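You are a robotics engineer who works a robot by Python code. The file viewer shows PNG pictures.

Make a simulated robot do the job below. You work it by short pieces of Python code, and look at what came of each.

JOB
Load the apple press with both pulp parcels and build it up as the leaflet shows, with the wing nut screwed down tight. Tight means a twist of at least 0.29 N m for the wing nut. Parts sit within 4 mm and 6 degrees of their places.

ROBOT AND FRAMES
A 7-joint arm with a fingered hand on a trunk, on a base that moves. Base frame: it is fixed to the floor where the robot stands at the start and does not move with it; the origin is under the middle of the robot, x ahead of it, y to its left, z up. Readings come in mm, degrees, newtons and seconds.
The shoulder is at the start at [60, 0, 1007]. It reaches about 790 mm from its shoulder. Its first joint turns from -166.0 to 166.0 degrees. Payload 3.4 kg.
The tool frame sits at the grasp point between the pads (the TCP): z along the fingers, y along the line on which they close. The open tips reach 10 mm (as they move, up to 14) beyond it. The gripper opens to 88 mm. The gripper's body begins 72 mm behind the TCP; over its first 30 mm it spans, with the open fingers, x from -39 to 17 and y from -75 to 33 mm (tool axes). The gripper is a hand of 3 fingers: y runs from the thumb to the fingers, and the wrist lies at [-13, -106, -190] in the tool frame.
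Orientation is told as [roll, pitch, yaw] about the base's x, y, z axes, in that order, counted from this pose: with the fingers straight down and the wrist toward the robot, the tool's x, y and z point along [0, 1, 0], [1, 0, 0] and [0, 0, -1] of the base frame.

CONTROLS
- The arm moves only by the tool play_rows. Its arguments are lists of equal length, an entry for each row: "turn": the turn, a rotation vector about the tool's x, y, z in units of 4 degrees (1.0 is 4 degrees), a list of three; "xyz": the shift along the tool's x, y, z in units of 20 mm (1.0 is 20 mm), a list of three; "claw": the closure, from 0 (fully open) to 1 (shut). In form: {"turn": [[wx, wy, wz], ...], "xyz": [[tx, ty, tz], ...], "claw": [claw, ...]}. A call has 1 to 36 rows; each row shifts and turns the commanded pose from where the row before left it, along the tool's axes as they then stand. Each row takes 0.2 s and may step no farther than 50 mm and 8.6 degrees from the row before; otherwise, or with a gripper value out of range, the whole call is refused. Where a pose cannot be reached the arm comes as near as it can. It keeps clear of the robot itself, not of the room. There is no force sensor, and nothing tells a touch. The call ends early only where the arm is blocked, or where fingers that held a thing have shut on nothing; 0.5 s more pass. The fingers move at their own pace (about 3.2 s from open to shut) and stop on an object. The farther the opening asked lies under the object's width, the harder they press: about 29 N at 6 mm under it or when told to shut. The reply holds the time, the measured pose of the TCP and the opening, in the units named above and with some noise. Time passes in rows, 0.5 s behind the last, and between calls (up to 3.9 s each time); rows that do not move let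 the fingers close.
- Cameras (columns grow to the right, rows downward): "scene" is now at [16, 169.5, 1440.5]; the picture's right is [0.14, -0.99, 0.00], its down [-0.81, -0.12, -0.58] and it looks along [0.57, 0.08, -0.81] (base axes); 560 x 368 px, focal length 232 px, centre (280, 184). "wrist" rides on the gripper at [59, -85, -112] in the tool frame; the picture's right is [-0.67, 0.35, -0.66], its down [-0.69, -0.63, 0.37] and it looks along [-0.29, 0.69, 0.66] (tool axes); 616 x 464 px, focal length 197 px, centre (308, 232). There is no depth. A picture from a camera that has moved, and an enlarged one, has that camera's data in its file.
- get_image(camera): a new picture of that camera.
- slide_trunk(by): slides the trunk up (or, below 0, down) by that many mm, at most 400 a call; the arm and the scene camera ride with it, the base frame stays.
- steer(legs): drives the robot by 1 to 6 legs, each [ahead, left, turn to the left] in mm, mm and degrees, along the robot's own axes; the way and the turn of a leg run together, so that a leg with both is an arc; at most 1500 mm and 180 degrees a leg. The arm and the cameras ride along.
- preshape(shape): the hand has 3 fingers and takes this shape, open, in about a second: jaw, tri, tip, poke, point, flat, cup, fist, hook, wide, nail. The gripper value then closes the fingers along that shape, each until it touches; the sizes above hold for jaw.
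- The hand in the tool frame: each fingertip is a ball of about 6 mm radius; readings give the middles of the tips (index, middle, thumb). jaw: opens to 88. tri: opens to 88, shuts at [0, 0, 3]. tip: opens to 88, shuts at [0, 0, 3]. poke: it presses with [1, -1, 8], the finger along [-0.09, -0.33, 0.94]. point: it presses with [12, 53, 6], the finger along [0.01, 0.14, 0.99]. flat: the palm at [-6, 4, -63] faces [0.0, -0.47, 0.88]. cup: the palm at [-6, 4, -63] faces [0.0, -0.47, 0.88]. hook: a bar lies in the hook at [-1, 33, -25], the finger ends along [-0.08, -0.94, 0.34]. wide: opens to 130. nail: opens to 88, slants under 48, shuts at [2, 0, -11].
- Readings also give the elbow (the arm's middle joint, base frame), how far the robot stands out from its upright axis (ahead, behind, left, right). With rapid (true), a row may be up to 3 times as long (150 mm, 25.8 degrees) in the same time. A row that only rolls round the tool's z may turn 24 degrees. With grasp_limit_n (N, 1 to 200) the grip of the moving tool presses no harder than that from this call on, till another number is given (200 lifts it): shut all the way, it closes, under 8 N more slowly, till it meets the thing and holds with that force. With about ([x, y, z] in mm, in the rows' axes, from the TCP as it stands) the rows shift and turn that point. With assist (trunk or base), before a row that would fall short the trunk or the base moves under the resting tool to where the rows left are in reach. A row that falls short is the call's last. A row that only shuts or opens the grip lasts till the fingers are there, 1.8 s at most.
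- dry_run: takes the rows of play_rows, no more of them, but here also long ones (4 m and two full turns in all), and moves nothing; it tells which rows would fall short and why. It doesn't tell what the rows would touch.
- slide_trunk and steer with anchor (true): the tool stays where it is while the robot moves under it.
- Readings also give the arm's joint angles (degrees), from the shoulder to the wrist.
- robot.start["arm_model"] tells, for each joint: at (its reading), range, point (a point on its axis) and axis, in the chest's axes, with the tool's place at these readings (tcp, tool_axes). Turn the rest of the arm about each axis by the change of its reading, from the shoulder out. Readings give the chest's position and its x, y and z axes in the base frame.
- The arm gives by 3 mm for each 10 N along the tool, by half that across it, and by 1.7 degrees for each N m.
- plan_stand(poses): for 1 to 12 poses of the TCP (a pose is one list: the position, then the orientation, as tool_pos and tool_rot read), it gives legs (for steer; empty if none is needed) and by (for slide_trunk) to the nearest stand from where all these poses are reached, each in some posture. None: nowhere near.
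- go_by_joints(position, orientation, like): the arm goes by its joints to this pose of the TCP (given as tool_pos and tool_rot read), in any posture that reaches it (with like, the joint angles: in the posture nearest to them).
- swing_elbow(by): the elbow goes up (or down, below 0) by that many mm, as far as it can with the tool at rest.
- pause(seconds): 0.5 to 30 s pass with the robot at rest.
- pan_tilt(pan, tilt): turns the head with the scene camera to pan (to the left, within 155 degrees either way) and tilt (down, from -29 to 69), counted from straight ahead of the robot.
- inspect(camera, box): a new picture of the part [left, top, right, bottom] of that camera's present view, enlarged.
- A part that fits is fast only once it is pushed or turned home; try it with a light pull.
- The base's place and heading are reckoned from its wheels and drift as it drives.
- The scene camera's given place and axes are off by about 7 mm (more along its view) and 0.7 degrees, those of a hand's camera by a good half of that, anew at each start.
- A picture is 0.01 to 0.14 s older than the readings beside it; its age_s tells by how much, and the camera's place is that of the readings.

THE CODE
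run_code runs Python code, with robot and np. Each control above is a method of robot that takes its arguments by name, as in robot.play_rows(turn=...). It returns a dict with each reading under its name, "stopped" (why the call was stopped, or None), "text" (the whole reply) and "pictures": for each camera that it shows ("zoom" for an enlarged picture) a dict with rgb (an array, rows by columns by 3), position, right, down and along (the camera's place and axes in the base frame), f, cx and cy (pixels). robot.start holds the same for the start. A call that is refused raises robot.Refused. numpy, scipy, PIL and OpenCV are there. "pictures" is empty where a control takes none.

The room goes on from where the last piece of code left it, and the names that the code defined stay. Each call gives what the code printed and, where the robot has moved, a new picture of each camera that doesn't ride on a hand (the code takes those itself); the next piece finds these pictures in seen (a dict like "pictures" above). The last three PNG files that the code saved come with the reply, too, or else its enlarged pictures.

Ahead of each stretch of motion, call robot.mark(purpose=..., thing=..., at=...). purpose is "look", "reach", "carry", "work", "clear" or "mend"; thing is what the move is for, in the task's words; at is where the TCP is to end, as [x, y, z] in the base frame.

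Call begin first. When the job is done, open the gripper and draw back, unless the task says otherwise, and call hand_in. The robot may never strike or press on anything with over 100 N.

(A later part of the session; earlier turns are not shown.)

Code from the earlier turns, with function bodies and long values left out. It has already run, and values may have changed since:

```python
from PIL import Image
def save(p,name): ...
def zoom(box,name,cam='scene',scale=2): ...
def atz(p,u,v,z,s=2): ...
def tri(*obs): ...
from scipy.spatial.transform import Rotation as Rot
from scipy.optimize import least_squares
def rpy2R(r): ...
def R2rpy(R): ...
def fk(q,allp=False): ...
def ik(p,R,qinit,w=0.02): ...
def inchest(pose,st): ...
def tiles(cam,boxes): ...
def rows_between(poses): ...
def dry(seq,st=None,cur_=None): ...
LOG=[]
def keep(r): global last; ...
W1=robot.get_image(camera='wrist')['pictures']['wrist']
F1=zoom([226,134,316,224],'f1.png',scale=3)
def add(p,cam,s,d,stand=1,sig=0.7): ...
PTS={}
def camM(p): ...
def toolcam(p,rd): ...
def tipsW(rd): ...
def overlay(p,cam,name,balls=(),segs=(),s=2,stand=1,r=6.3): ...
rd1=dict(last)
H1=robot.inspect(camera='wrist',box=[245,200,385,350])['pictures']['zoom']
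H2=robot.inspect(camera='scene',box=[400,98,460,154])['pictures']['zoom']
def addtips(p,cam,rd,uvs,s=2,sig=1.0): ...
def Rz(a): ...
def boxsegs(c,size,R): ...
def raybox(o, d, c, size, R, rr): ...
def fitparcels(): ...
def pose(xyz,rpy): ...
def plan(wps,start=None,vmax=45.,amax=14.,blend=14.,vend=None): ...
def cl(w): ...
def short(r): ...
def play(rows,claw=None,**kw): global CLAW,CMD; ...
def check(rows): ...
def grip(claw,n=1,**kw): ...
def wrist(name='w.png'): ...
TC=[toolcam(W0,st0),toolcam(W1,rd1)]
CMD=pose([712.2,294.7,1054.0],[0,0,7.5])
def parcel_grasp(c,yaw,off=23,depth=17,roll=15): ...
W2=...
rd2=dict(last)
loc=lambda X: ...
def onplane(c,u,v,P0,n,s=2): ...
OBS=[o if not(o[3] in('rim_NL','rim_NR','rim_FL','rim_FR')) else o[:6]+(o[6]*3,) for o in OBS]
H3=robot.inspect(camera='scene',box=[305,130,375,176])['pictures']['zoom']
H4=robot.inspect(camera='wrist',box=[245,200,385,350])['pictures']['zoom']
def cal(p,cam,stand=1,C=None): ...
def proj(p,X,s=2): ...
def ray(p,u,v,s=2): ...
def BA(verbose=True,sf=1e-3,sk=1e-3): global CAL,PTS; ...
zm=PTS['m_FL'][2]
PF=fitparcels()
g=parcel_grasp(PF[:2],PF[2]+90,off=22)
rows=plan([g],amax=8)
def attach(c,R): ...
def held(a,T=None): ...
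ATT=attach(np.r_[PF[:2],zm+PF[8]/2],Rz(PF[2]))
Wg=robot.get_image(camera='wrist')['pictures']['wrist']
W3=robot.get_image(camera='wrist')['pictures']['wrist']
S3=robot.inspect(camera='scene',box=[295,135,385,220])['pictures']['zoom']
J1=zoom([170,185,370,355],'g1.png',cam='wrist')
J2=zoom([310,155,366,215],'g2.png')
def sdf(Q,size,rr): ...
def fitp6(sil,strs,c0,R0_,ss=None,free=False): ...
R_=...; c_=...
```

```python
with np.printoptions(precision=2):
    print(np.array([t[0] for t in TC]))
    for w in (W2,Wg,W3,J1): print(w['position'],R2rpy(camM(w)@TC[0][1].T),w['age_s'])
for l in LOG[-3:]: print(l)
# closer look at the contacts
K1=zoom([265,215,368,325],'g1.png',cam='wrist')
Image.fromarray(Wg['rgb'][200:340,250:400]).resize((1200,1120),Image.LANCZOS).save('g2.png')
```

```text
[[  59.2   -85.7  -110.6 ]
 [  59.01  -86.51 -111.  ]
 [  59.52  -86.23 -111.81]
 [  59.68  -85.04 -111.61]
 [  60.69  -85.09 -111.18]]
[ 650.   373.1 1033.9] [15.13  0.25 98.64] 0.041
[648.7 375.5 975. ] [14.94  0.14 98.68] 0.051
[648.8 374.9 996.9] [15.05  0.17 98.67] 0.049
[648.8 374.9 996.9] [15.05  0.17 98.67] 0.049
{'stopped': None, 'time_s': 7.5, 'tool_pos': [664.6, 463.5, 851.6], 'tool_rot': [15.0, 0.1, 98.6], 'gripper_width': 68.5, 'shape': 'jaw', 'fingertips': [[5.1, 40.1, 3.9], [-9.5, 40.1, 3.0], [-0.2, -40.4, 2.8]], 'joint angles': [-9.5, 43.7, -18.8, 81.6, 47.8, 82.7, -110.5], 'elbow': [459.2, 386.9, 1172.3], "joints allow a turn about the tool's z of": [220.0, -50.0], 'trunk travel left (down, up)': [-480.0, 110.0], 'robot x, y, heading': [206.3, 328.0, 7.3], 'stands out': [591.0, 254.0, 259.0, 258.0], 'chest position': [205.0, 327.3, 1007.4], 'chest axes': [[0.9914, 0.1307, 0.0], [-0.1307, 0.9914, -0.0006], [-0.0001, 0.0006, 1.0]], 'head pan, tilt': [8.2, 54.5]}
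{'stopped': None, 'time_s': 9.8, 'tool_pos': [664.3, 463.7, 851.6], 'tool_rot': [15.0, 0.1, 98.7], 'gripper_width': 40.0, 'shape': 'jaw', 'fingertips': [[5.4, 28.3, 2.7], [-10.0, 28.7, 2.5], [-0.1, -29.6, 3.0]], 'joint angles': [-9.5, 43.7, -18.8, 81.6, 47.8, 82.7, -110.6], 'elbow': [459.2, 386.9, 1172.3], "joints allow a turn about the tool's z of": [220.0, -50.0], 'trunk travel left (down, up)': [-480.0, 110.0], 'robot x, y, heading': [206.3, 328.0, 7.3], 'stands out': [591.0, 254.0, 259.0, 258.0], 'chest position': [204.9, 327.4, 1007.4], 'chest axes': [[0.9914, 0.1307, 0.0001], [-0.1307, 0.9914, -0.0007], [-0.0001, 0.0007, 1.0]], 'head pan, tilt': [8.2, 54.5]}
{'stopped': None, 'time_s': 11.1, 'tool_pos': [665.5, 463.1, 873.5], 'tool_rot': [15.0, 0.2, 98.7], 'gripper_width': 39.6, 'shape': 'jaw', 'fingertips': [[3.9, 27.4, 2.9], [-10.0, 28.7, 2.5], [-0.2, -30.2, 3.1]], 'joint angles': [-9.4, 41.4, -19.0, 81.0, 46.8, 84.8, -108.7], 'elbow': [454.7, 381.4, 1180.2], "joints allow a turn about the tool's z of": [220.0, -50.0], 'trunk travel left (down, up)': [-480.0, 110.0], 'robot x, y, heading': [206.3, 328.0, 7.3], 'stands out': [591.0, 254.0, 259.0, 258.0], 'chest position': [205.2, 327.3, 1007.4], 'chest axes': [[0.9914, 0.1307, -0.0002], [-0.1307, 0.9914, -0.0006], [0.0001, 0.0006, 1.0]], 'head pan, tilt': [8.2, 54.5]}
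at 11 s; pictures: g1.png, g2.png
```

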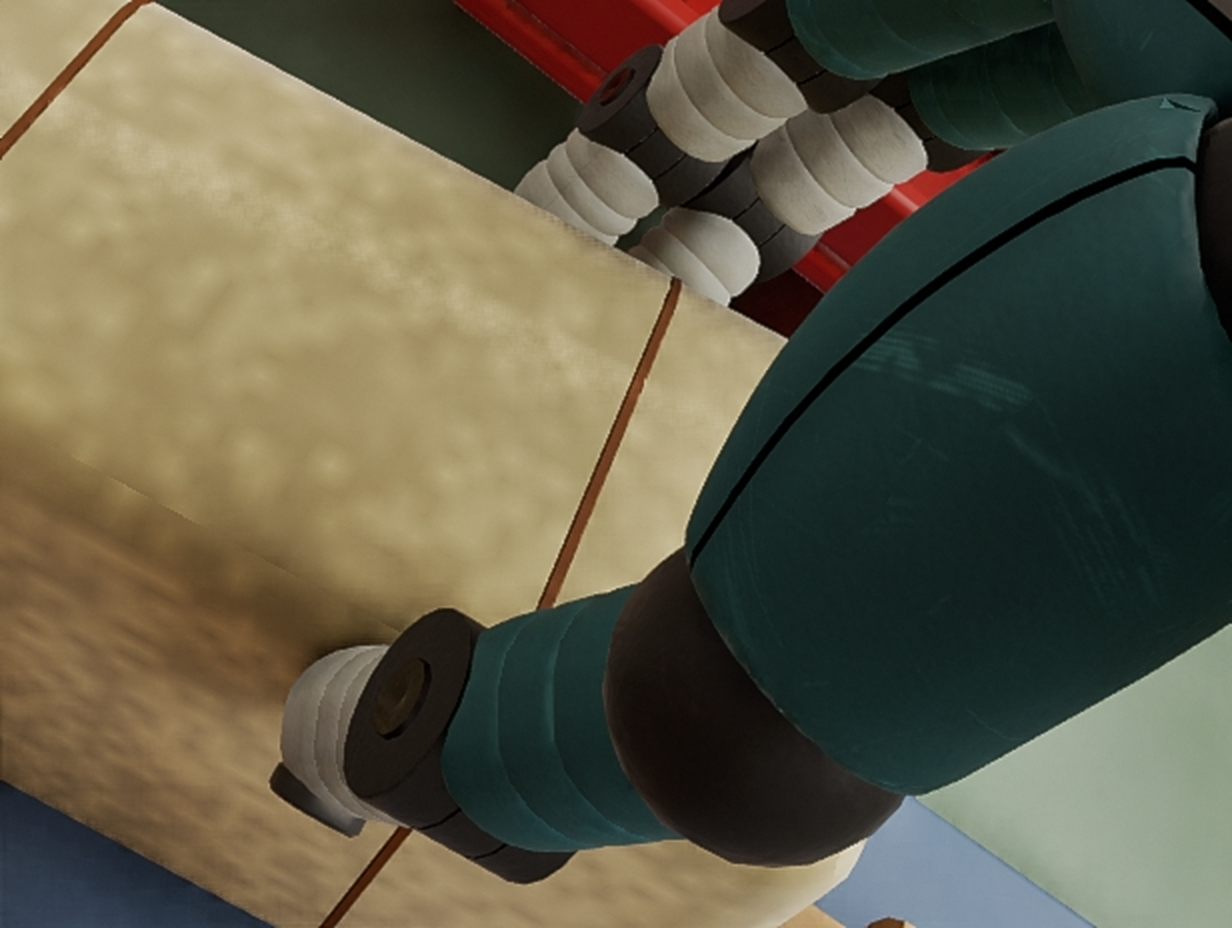

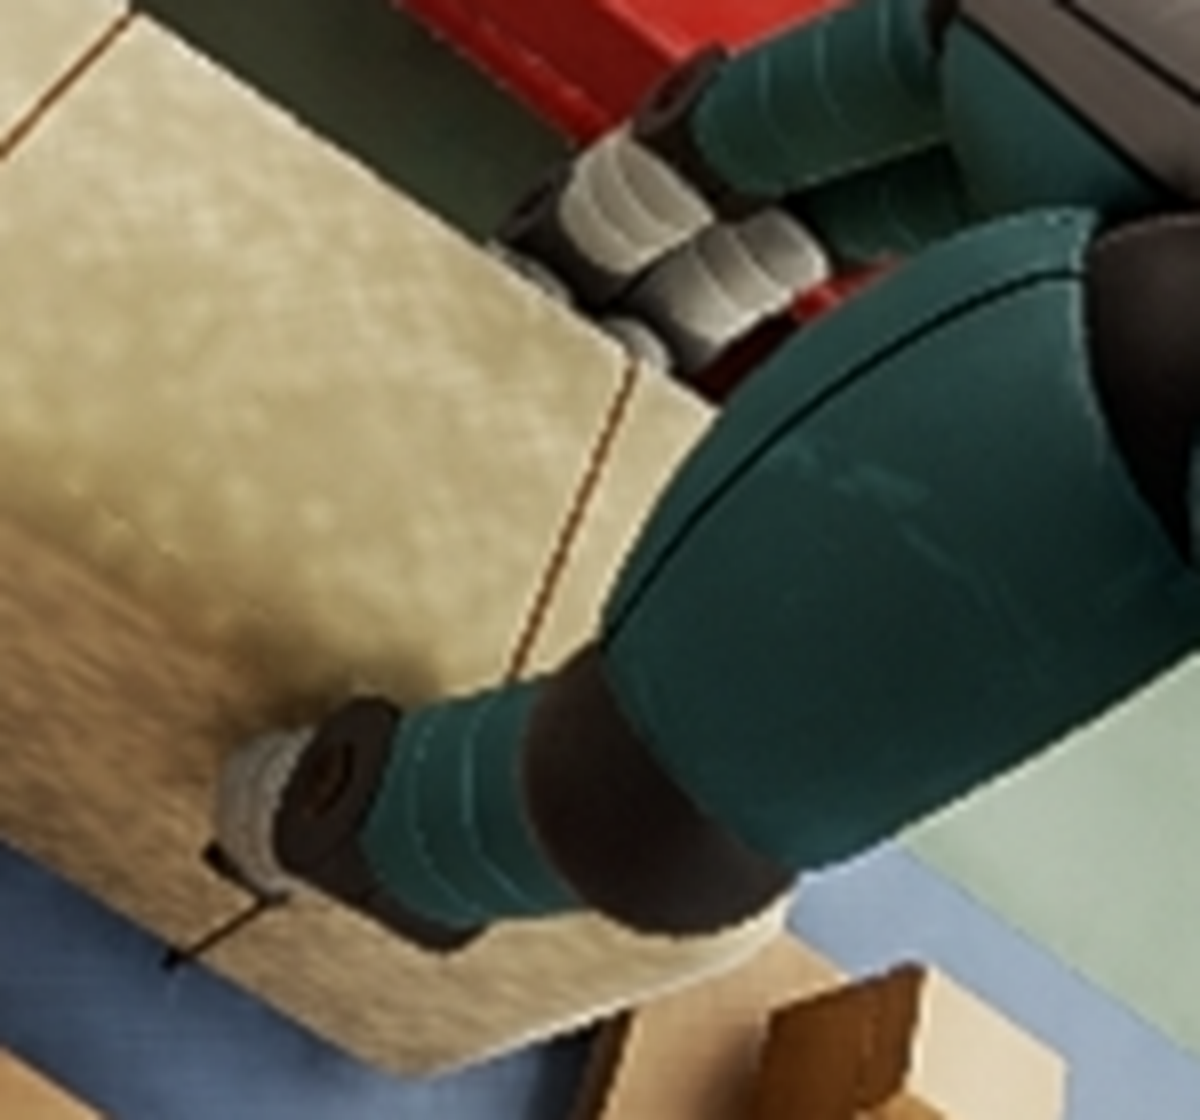

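```python
r=robot.pause(seconds=1.0);keep(r);short(r)
J3=zoom([170,185,370,355],'g1.png',cam='wrist')
d=np.abs(J3['rgb'].astype(int)-J1['rgb'].astype(int)).sum(2);Image.fromarray(np.clip(d*2,0,255).astype(np.uint8)).save('g2.png')
```

```text
stopped None t 12.1 pos [665.7, 462.7, 873.5] rot [15.0, 0.2, 98.6] w 39.6 tips [[3.9, 27.4, 2.9], [-10.0, 28.7, 2.5], [-0.2, -30.2, 3.1]] q [-9.3, 41.4, -18.9, 80.9, 46.9, 84.9, -108.7] chest z 1007.4
at 12 s; pictures: scene, g1.png, g2.png
```

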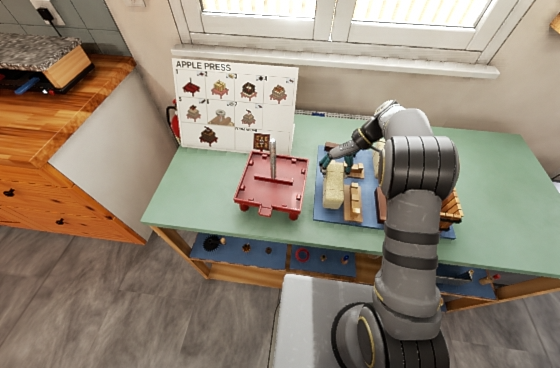

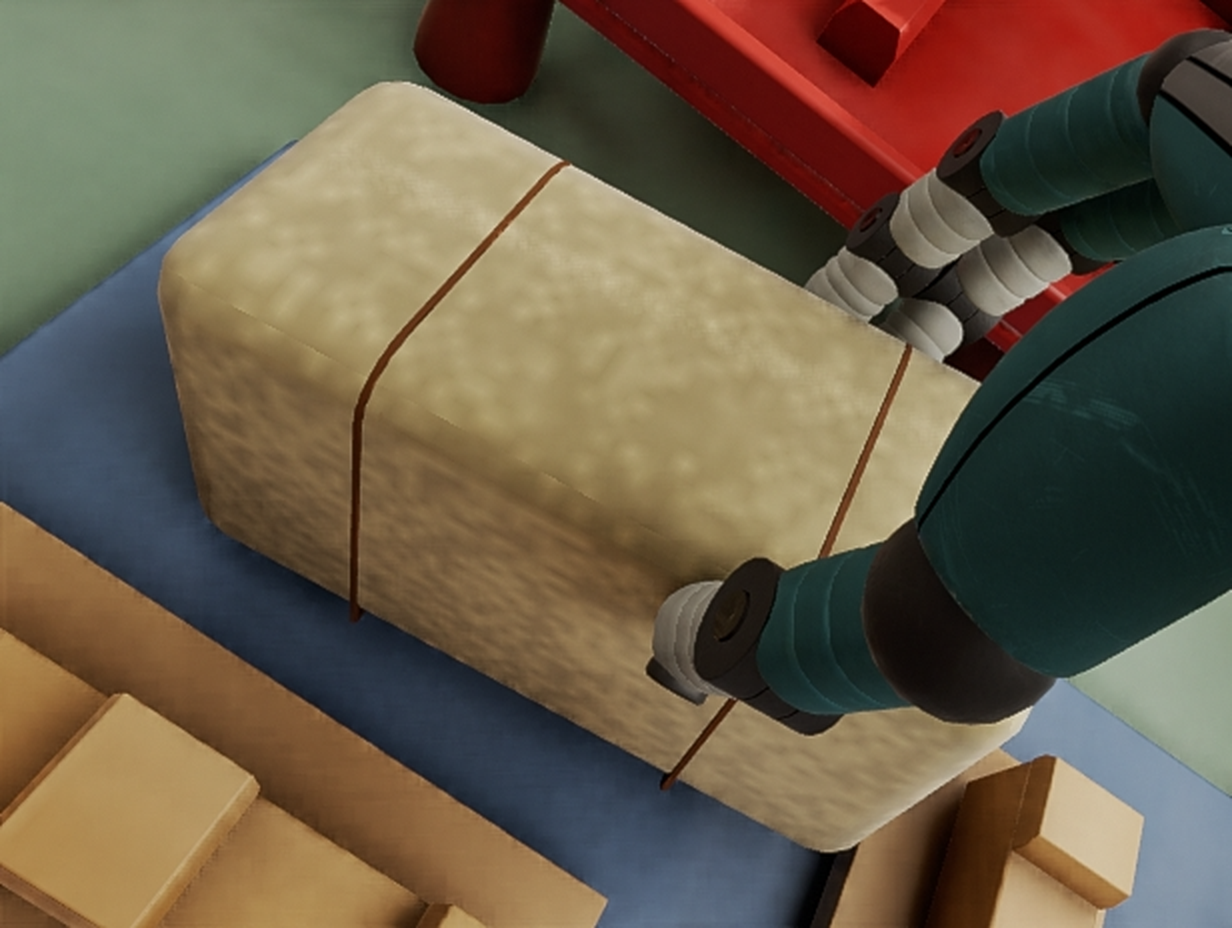

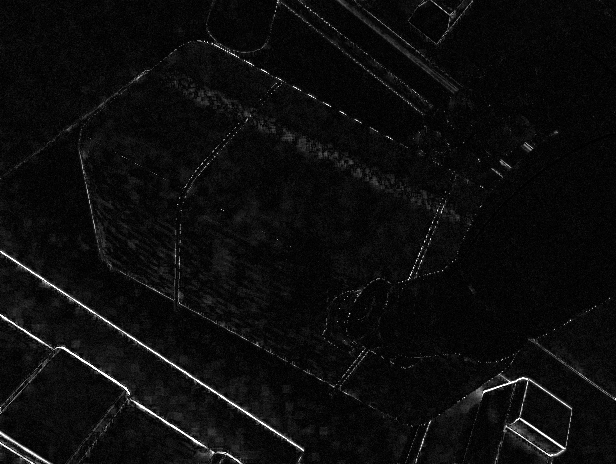

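```python
play(plan([(CMD[0]+[0,0,9],CMD[1])],vmax=3,amax=3))
J4=zoom([170,185,370,355],'g1.png',cam='wrist',scale=1)
d=np.abs(J3['rgb'].astype(int)-J4['rgb'].astype(int)).sum(2);Image.fromarray(np.clip(d*2,0,255).astype(np.uint8)).save('g2.png');print(J3['position'],J4['position'])
```

```text
stopped None t 13.3 pos [666.1, 462.5, 883.3] rot [14.9, 0.3, 98.6] w 39.4 tips [[3.9, 27.4, 2.9], [-10.0, 28.7, 2.5], [-0.7, -31.6, 2.8]] q [-9.5, 40.4, -19.0, 80.7, 46.5, 85.6, -107.8] chest z 1007.4
   >> joints allow a turn about the tool's z of: [220.0, -50.0]
   cmd [663.6 462.7 882.9] [15.   0.  98.7] err [ 2.5 -0.2  0.4] rows 4
[649.  374.4 996.9] [ 648.5  375.8 1006.3]
at 13 s; pictures: scene, g1.png, g2.png
```

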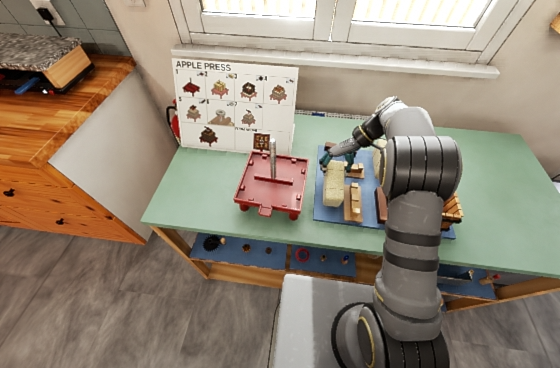

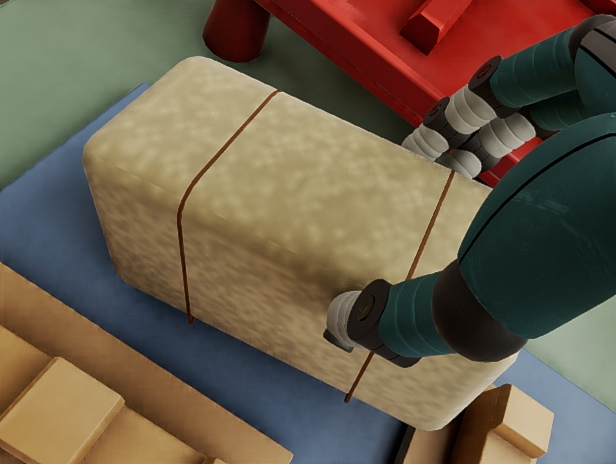

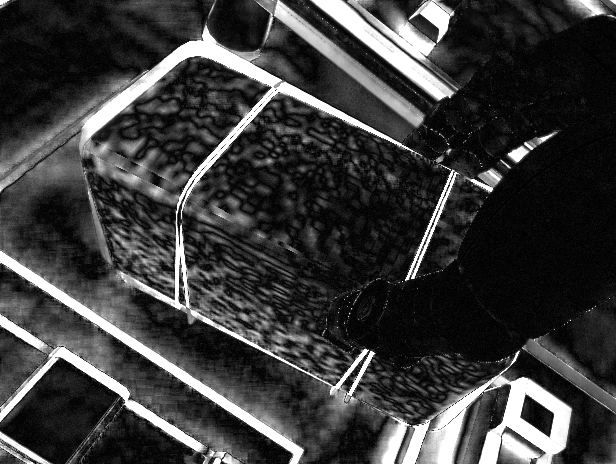

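```python
Image.fromarray(J4['rgb']).resize((1232,928),Image.LANCZOS).save('g1.png')
J5=zoom([310,155,366,215],'g2.png')
```

```text
at 13 s; pictures: g1.png, g2.png
```

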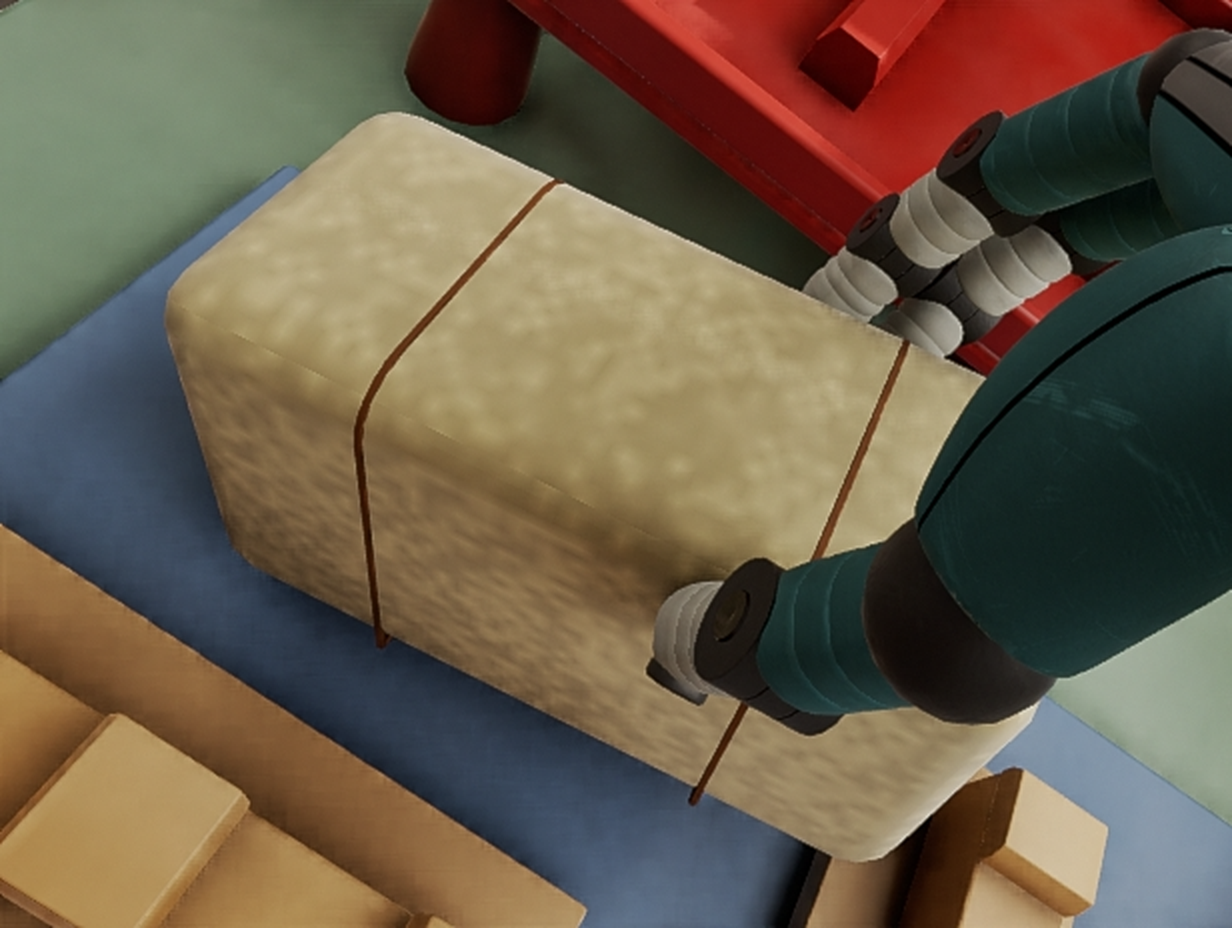

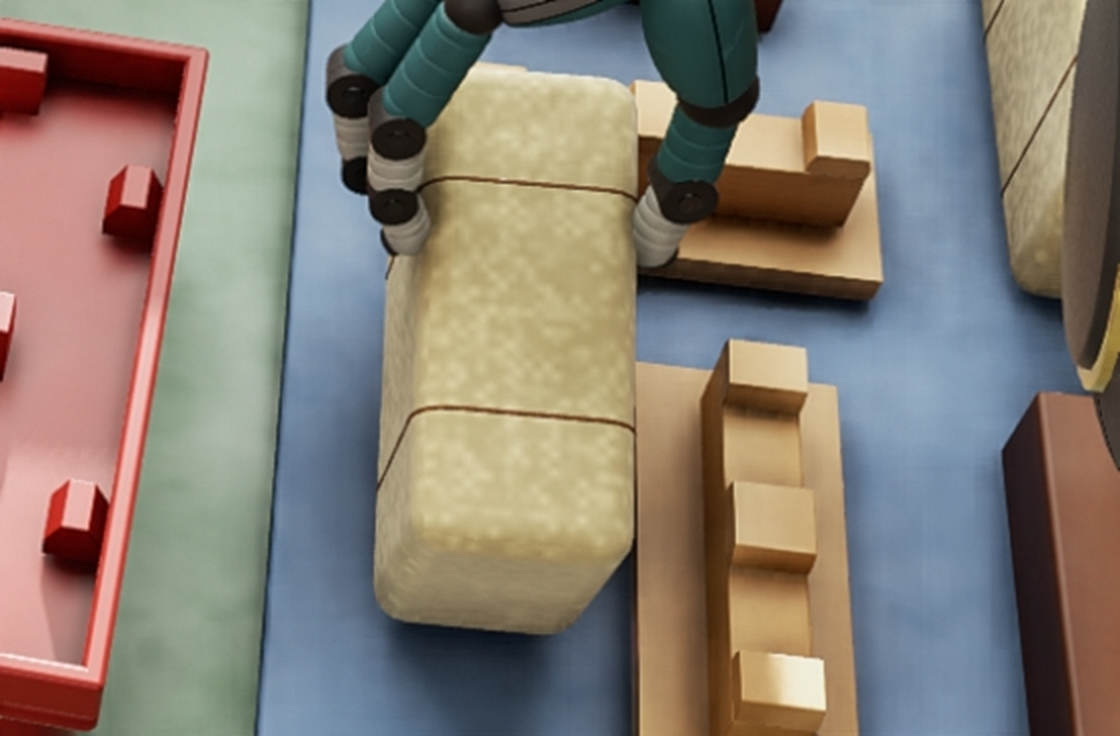

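```python
c2,R2=fitp6([(J4,'w',2,[(480,145),(640,220),(780,283),(950,362),(240,223),(330,147),(184,385),(215,490),(300,595),(480,686),(600,747),(780,836),(930,815),(975,770)]),
 (J5,'s',2,[(510,70),(590,77),(636,320),(635,480),(382,360),(376,550),(440,626),(520,632),(604,583)])],
 [(J4,'w',2,-1,[(515,222),(430,320),(363,480),(373,580)]),(J4,'w',2,1,[(885,398),(840,505),(720,752)]),(J5,'s',2,-1,[(470,408),(580,418),(391,461)]),(J5,'s',2,1,[(480,180),(580,187)])],c_,R_,free=True)
print('tips in parcel',(tipsW(last)-c2)@R2)
c1,R1=fitp6([(Wg,'w',2,[(500,379),(580,434),(420,389),(369,480),(400,551),(480,596),(570,649)])],[(Wg,'w',2,-1,[(510,427),(475,467),(445,520),(434,552)]),(Wg,'w',2,1,[(650,515),(637,552),(555,633)])],np.r_[PF[:2],zm+PF[8]/2],Rz(PF[2]),ss=29.4)
print('tips in parcel',(tipsW(LOG[3])-c1)@R1, LOG[3]['time_s'])
```

```text
c [650.  459.5 850.2] rpy [ -0.5 -14.3   9.3] s 29.4 dsize [-0.9 -1.5  1.1  0.2] rms 0.28 lowest 799.7
tips in parcel [[ 19.4  27.6  27.4]
 [ 31.8  28.8  21. ]
 [ 22.9 -31.5  25.2]]
c [641.8 460.5 831. ] rpy [ 0.9 -0.3 10.1] s 29.4 dsize [-0. -0. -0. -0.] rms 0.27 lowest 792.6
tips in parcel [[ 17.6  27.9  18.9]
 [ 32.5  27.9  15. ]
 [ 21.4 -30.1  18.1]] 9.8
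at 13 s; pictures: none, as the robot has not moved
```

```python
zf=PTS['fl_ribNR'][2]
e=PTS['rim_iNL']-PTS['rim_iNR'];d=PTS['rim_iFR']-PTS['rim_iNR']
PY=(np.degrees(np.arctan2(d[1],d[0]))+np.degrees(np.arctan2(e[1],e[0]))-90)/2
PC=np.r_[(PTS['sp_top'][:2]+(PTS['rim_iNL']+PTS['rim_iFR'])[:2]/2)/2,0];print(PC,PY,zf,PTS['sp_top'],(PTS['rim_iNL']+PTS['rim_iFR'])/2)
def W_(x,y,z): return PC+Rz(PY)@np.array([x,y,z],float)
def meas(w):
    R=camM(w)@TCR.T;return w['position']-R@TCP_,R
TCR=Rot.from_matrix(np.array([t[1] for t in TC])).mean().as_matrix();TCP_=np.array([59.3,-85.4,-111.6])
Tm=meas(J4);ATT=(Tm[1].T@(c2-Tm[0]),Tm[1].T@R2)
wp=[pose([664,463,965],[15,0,96]),pose([685,535,978],[15,0,20]),pose(W_(50,-23,972),[15,0,PY])]
rows=plan(wp,vmax=32,amax=6,blend=20)
def spclear(c,R,size):
    return min(sdf(R.T@(np.r_[PC[:2],z]-c),size,1) for z in np.arange(860,1018,3))-9
print(np.array([spclear(*held(ATT,T),PF[6:9]) for T in rows]))
if check(rows):
    play(rows)
    J6=zoom([170,185,370,355],'g1.png',cam='wrist');J7=zoom([235,120,325,200],'g2.png');W4=wrist()
```

```text
[619.  641.4   0. ] 3.8222571030880133 842.6167818830003 [ 618.8  641.5 1016.7] [619.2 641.3 856.9]
[149.8 149.7 149.5 149.  144.9 135.8 124.9 112.4  99.2  86.5  74.4  63.3  53.7  46.1  41.5  39.8  36.8  30.2  12.    4.8   9.6  11.5  11.9  11.9]
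24 rows: every row is in reach
stopped None t 18.6 pos [670.6, 619.9, 972.4] rot [14.7, -0.1, 3.7] w 39.3 tips [[3.9, 27.4, 2.9], [-10.0, 28.7, 2.5], [-0.7, -31.6, 2.8]] q [-63.2, 12.8, -39.2, 105.5, 0.1, 25.8, 36.3] chest z 1007.4
   >> joints allow a turn about the tool's z of: [100.0, -10.0]
   cmd [670.4 621.8 972. ] [15.   0.   3.8] err [ 0.2 -1.9  0.4] rows 24
at 19 s; pictures: scene, g1.png, g2.png, w.png
```

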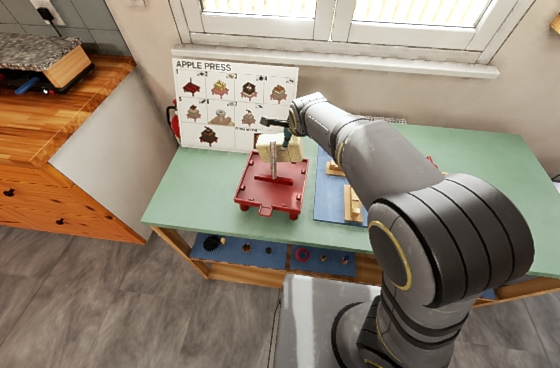

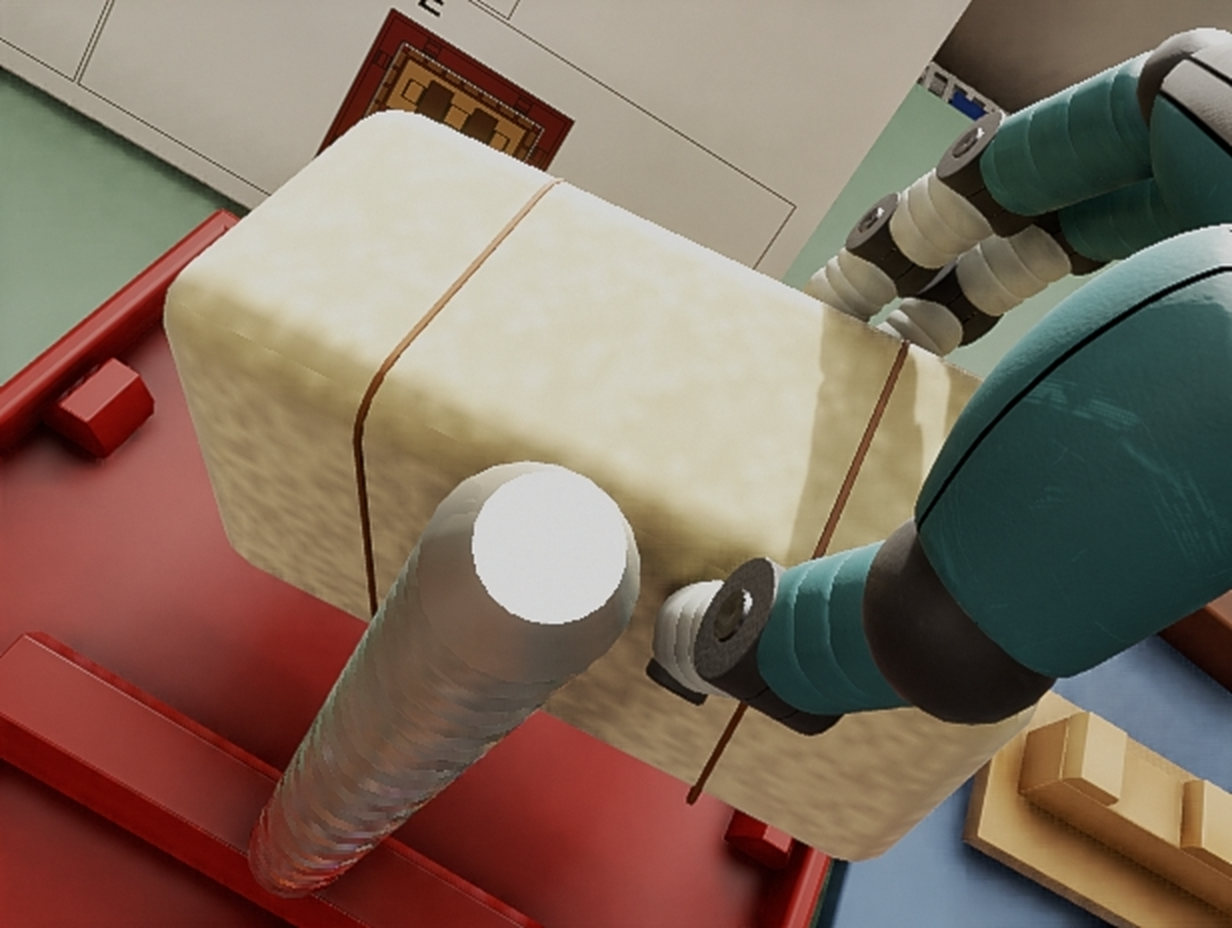

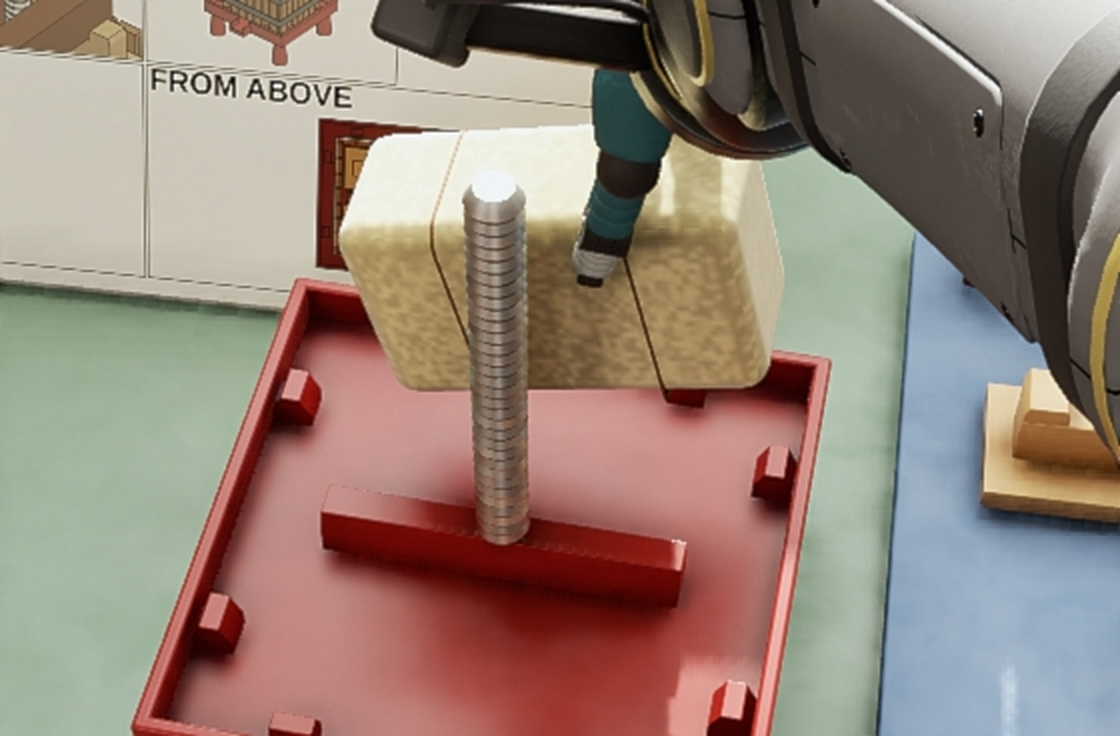

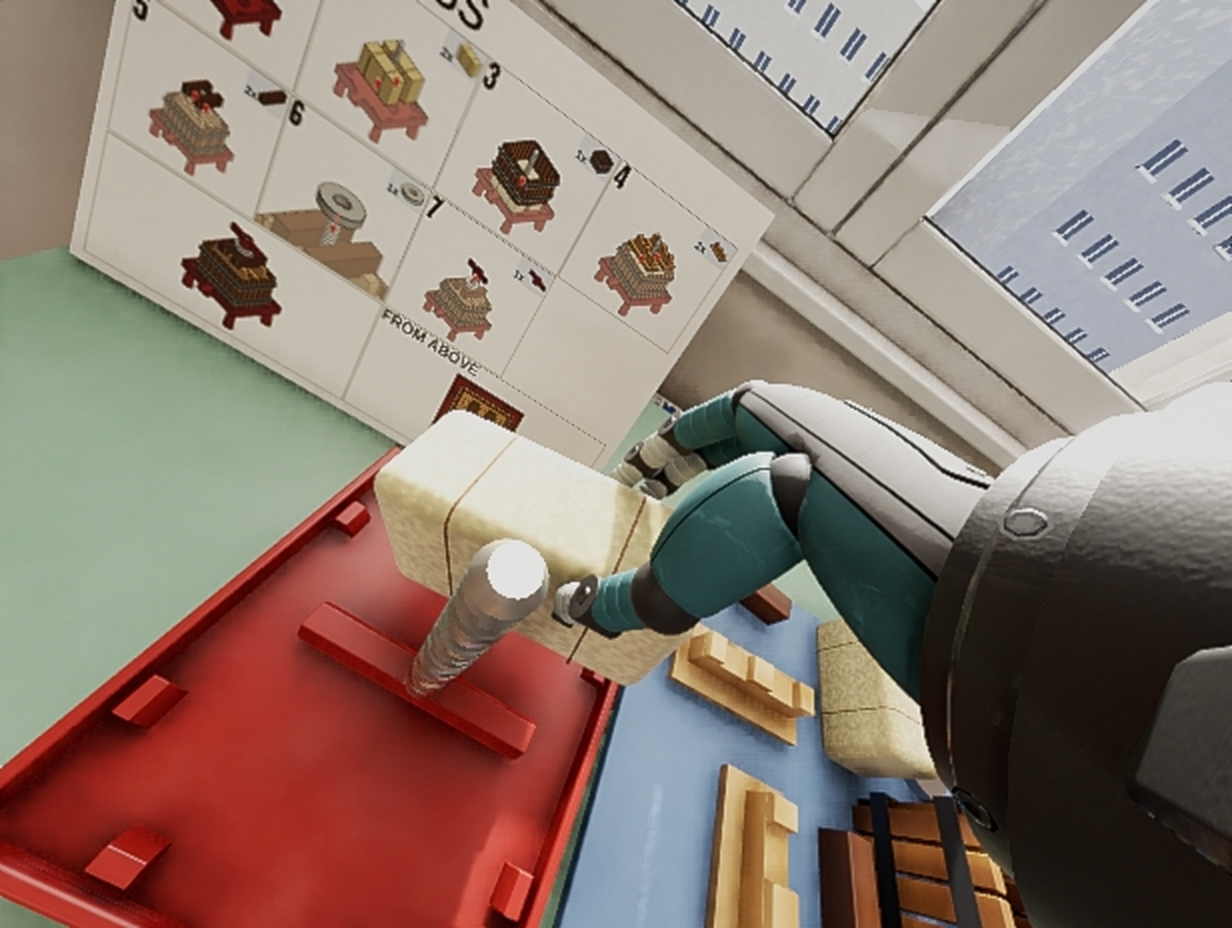

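```python
print(proj(cal(J6,'w'),PTS['sp_top']),proj(cal(J6,'w'),PTS['rib_FL']),proj(cal(J7,'s'),PTS['sp_top']))
J8=zoom([130,280,290,400],'g1.png',cam='wrist')
print({n:proj(cal(J8,'w'),PTS[n]) for n in('rib_FL','rib_NL','rib_FR','rib_NR')})
Tm=meas(J6)
c3,R3=fitp6([(J6,'w',2,[(480,144),(640,219),(780,283),(950,362),(240,221),(330,145),(183,385),(213,490),(300,595),(600,746),(780,836),(930,814),(975,768)]),
 (J7,'s',2,[(420,133),(540,127),(440,390),(600,388),(720,388),(375,330),(355,181),(775,320),(773,220)])],
 [(J6,'w',2,-1,[(515,221),(430,319),(362,480),(371,580)]),(J6,'w',2,1,[(885,398),(840,505),(719,752)]),(J7,'s',2,-1,[(451,165),(443,280),(461,325)]),(J7,'s',2,1,[(637,300),(655,360)])],*held(ATT,Tm),free=True)
print(held(ATT,Tm)[0],Tm[0],R2rpy(Tm[1]))
```

```text
[552.2 563.4] [ 16.9 644.6] [494.  186.9]
{'rib_FL': array([233. , 179.7]), 'rib_NL': array([157.1, 264.2]), 'rib_FR': array([1062.4,  653.5]), 'rib_NR': array([1022.1,  754.8])}
c [671.  634.6 937.6] rpy [ -1.6 -14.1 -85.9] s 29.9 dsize [ 0.6 -0.7 -0.7 -0.1] rms 0.29 lowest 886.9
[669.4 634.3 939.6] [672.6 620.3 972.2] [14.7  0.1  3.6]
at 19 s; pictures: g1.png
```

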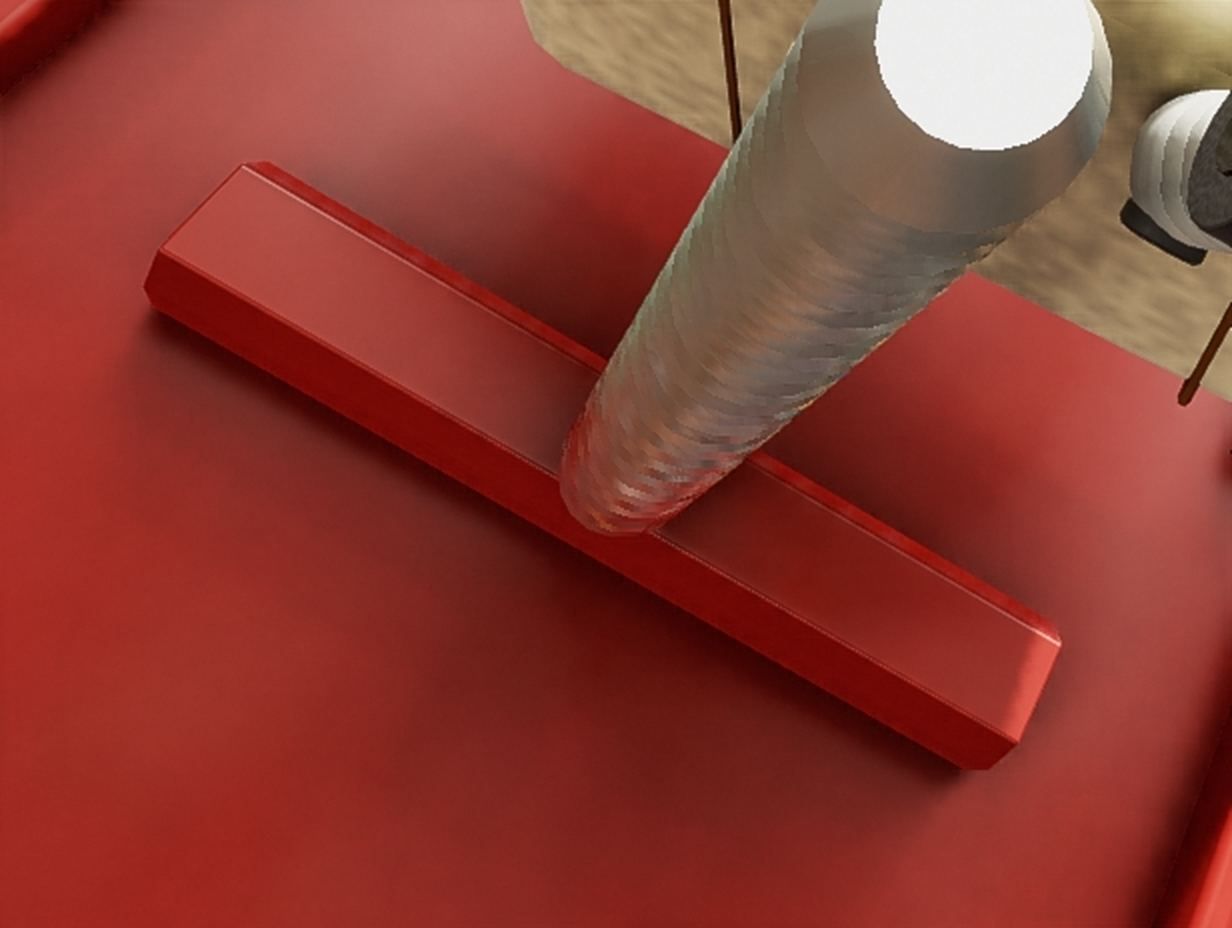

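```python
with np.printoptions(precision=4):
    for p in (F1,H3,J2,J5,J7): print(p['position'],p['along'],p['right'])
add(J8,'w',2,{'rib_FL':(244,164),'rib_NL':(160,249),'rib_FR':(1061,644),'rib_NR':(1019,743)},sig=1)
add(J6,'w',2,{'sp_top':(549,547)},sig=1)
add(J7,'s',2,{'sp_top':(494,187),'rib_NL':(322,511),'rib_FL':(330,485),'rib_FR':(686,541),'rib_NR':(682,570)},sig=.7)
add(W4,'w',2,{'b1p_FL':(722,764),'b2p_NR':(797,738)},sig=.8)
BA(False)
```

```text
[ 199.2  498.2 1440.5] [ 0.559   0.1565 -0.8143] [ 0.2704 -0.9628  0.0005]
[ 199.5  498.3 1440.6] [ 0.5587  0.1564 -0.8145] [ 0.2703 -0.9628  0.0006]
[ 199.9  498.4 1440.6] [ 0.5585  0.1563 -0.8146] [ 0.2703 -0.9628  0.0006]
[ 199.9  498.4 1440.5] [ 0.5585  0.1563 -0.8146] [ 0.2703 -0.9628  0.0006]
[ 199.4  499.  1440.5] [ 0.5588  0.156  -0.8145] [ 0.2704 -0.9628  0.0011]
{'s': array([-13.15,  -8.63,  12.94,  -0.46,   0.58,   0.42,   0.  ,   0.  ]), 'w': array([-0.7 ,  0.19, -3.15,  0.09,  0.17,  0.14,  0.  , -0.  ]), 'o': array([1.59, 3.77, 0.25])}
sd [0.67 0.63 0.47 0.05 0.05 0.04 0.   0.   0.27 0.28 0.29 0.05 0.04 0.03 0.   0.   0.47 0.64 0.05] pt sd [0.44 0.4  0.6 ] chi2 253.9 337
  out b2t_mNR s 0 [-2.2 -1.2]
  out bk_FR w 0 [-2.9  0. ]
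  out b1p_FL w 1 [ 3.5 -0.2]
  out b2p_NR w 1 [-0.8  5.1]
{'m_FL': array([860.5, 532.8, 792.7]), 'sp_top': array([ 619.7,  642.2, 1016.6]), 'fl_ribNR': array([614.6, 580.1, 842.1]), 'b1p_NL': array([562.3, 405.8, 805. ]), 'b1p_FL': array([691.1, 420.4, 804.8]), 'rim_iNL': array([519.3, 729.4, 856.5]), 'rim_iNR': array([530.9, 541.7, 856.7]), 'rim_iFR': array([720.8, 554.3, 856.3])}
at 19 s; pictures: none, as the robot has not moved
```

```python
TCP_=np.array([59.2,-85.3,-111.7])
OBS=[o for o in OBS if o[0] is not W4]
def exact(rd,w):
    T=meas(w);return dict(rd,tool_pos=T[0],tool_rot=R2rpy(T[1]))
EXTRA=[]
e1=exact(rd1,W1);e2=exact(rd2,W2)
addtips(H1,'w',e1,[(635,153),(691,217),(355,805)]);addtips(H2,'s',e1,[(356,250),(431,257),(503,612)])
addtips(H4,'w',e2,[(617,181),(681,243),(378,750)]);addtips(H3,'s',e2,[(277,614),None,(764,638)],sig=0.8)
BA(False)
def setpress():
    global zf,zm,PY,PC
    zf=PTS['fl_ribNR'][2];zm=PTS['m_FL'][2]
    e=PTS['rim_iNL']-PTS['rim_iNR'];d=PTS['rim_iFR']-PTS['rim_iNR'];h=PTS['rib_FL']+PTS['rib_NL']-PTS['rib_FR']-PTS['rib_NR']
    a=[np.degrees(np.arctan2(d[1],d[0])),np.degrees(np.arctan2(e[1],e[0]))-90,np.degrees(np.arctan2(h[1],h[0]))-90];PY=np.mean(a)
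    cs=[PTS['sp_top'],(PTS['rim_iNL']+PTS['rim_iFR'])/2,np.mean([PTS[k] for k in('rib_NL','rib_NR','rib_FL','rib_FR')],0)]
    PC=np.r_[np.mean(cs,0)[:2],0];print(np.array(a),cs,zf,zm)
setpress();PF=fitparcels()
c3,R3=fitp6([(J6,'w',2,[(480,144),(640,219),(780,283),(950,362),(240,221),(330,145),(183,385),(213,490),(300,595),(600,746),(780,836),(930,814),(975,768)]),
 (J7,'s',2,[(420,133),(540,127),(440,390),(600,388),(720,388),(375,330),(355,181),(775,320),(773,220)])],
 [(J6,'w',2,-1,[(515,221),(430,319),(362,480),(371,580)]),(J6,'w',2,1,[(885,398),(840,505),(719,752)]),(J7,'s',2,-1,[(451,165),(443,280),(461,325)]),(J7,'s',2,1,[(637,300),(655,360)])],c3,R3,free=True)
Tm=meas(J6)
def att(T,c,R): return (T[1].T@(c-T[0]),T[1].T@R)
def tool_for(a,c,R):
    Rt=R@a[1].T;return (c-Rt@a[0],Rt)
ATT=att(CMD,c3,R3)  # relative to the commanded pose, so the arm's offset is taken out
def about(T,p,rv):
    Q=Rot.from_rotvec(np.radians(rv)).as_matrix();return (p+Q@(T[0]-p),Q@T[1])
fin=tool_for(ATT,W_(38.3,0,zf+PF[8]/2),Rz(PY-90));ex=Rz(PY)[:,0]
piv=W_(38.3,61,zf)
land=[about(fin,piv,-ex*a) for a in (14.1,9,4,0)]
for T in land: print(T[0],R2rpy(T[1]),'spindle top in tool',T[1].T@(PTS['sp_top']-T[0]),'thumb',loc(T[0]+T[1]@[0,-31,3]))
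rows=plan([(land[0][0]+[2,0,22],land[0][1])]+land,vmax=12,amax=6,blend=3,vend=3)
print(np.array([spclear(*held(ATT,T),PF[6:9]) for T in rows]));check(rows)
```

```text
{'s': array([-12.98,  -7.9 ,  13.3 ,  -0.47,   0.56,   0.41,   0.  ,   0.  ]), 'w': array([-1.32,  0.86, -2.45,  0.1 ,  0.16,  0.15,  0.  , -0.  ]), 'o': array([1.6 , 3.42, 0.26])}
sd [0.67 0.64 0.47 0.05 0.05 0.04 0.   0.   0.28 0.29 0.3  0.05 0.04 0.03 0.   0.   0.48 0.64 0.05] pt sd [0.44 0.4  0.62] chi2 209.3 333
  out bk_FR w 0 [-2.9 -0. ]
{'m_FL': array([860.4, 532.7, 791.4]), 'sp_top': array([ 619.5,  642.2, 1015.4]), 'fl_ribNR': array([614.5, 580. , 840.9]), 'b1p_NL': array([562.1, 405.6, 803.9]), 'b1p_FL': array([690.9, 420.2, 803.8]), 'rim_iNL': array([519.1, 729.4, 855.4]), 'rim_iNR': array([530.7, 541.6, 855.5]), 'rim_iFR': array([720.6, 554.2, 855.1])}
[3.8 3.5 3.8] [array([ 619.5,  642.2, 1015.4]), array([619.9, 641.8, 855.2]), array([619.2, 642.2, 858.3])] 840.8842350834816 791.4465596877468

 [642.1 459.4   8.5 813.4 302.    6.2 127.1  53.4  75.8   8.9] 2.172024119947281 0.6113606078817402
c [670.3 634.4 937.5] rpy [ -1.5 -14.  -86. ] s 29.8 dsize [ 0.2 -0.8 -0.8  0.4] rms 0.28 lowest 886.8
[656.3 643.  927. ] [14.9 -1.5  3.9] spindle top in tool [ 24.6 -34.5 -85.9] thumb [  5.8  -0.8 923.3]
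[656.8 635.6 921.1] [20.  -1.5  3.8] spindle top in tool [ 41.1 -34.3 -86.4] thumb [  5.8  -7.9 917.5]
[657.2 628.9 914.7] [25.  -1.5  3.6] spindle top in tool [ 57.2 -34.2 -85.5] thumb [  5.8 -14.3 911.2]
[657.6 623.9 909.2] [29.  -1.5  3.5] spindle top in tool [ 70.  -34.1 -83.7] thumb [  5.8 -19.  905.8]
[12.2  9.5  6.4  4.1  3.1  2.6  2.6  2.6  2.6  2.6  2.6  2.6  2.6  2.6]
14 rows: every row is in reach
at 19 s; pictures: scene
```

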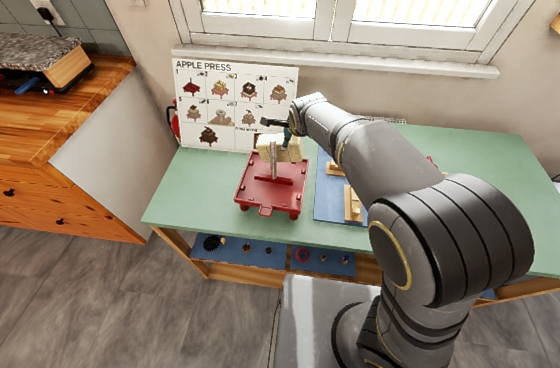

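```python
ey=Rz(PY)[:,1]
land2=[(np.r_[fin[0][:2],T[0][2]]-ey*k,T[1]) for T,k in zip(land,(2.5,1.5,.7,0))]
land2[-1]=(land2[-1][0]-[0,0,0.7],land2[-1][1])
land2=[(T[0]+ex*((U[0]-T[0])@ex),T[1]) for T,U in zip(land2,land)]
rows=plan([(land2[0][0]+[2,0,22],land2[0][1])]+land2,vmax=12,amax=6,blend=3,vend=3)
print(np.array([loc(T[0]+T[1]@[0,-31,3]) for T in rows]).T)
robot.mark(purpose='carry',thing='first pulp parcel',at=rows[-1][0].tolist())
play(rows)
J6=robot.inspect(camera='wrist',box=[150,160,380,360])['pictures']['zoom'];J7=robot.inspect(camera='scene',box=[240,135,320,195])['pictures']['zoom']
tgt=boxsegs(W_(38.3,0,zf+PF[8]/2),PF[6:9],Rz(PY-90))
overlay(J6,'w','g1.png',segs=tgt);overlay(J7,'s','g2.png',segs=tgt);print(meas(J6)[0],R2rpy(meas(J6)[1]))
```

```text
[[ 16.3  11.9   7.7   6.5   5.8   5.8   5.8   5.8   5.8   5.8   5.8   5.8   5.8]
 [-22.8 -22.7 -22.5 -22.5 -22.1 -21.6 -21.1 -20.6 -20.2 -19.7 -19.4 -19.1 -19. ]
 [964.4 954.4 943.  931.1 922.1 919.7 917.4 914.8 912.2 909.5 907.2 905.8 905.1]]
stopped None t 22.0 pos [659.0, 623.0, 909.3] rot [28.7, -1.3, 3.5] w 39.3 tips [[3.9, 27.4, 2.9], [-10.0, 28.7, 2.5], [-0.7, -31.6, 2.8]] q [-10.0, 13.0, 14.9, 120.4, 25.2, 0.4, 11.6] chest z 1007.4
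   >> joints allow a turn about the tool's z of: [0.0, 0.0]
   cmd [657.6 623.9 908.5] [29.  -1.5  3.5] err [ 1.4 -0.9  0.8] rows 13
[658.3 622.6 907.6] [28.9 -1.3  3.4]
at 22 s; pictures: scene, g1.png, g2.png
```

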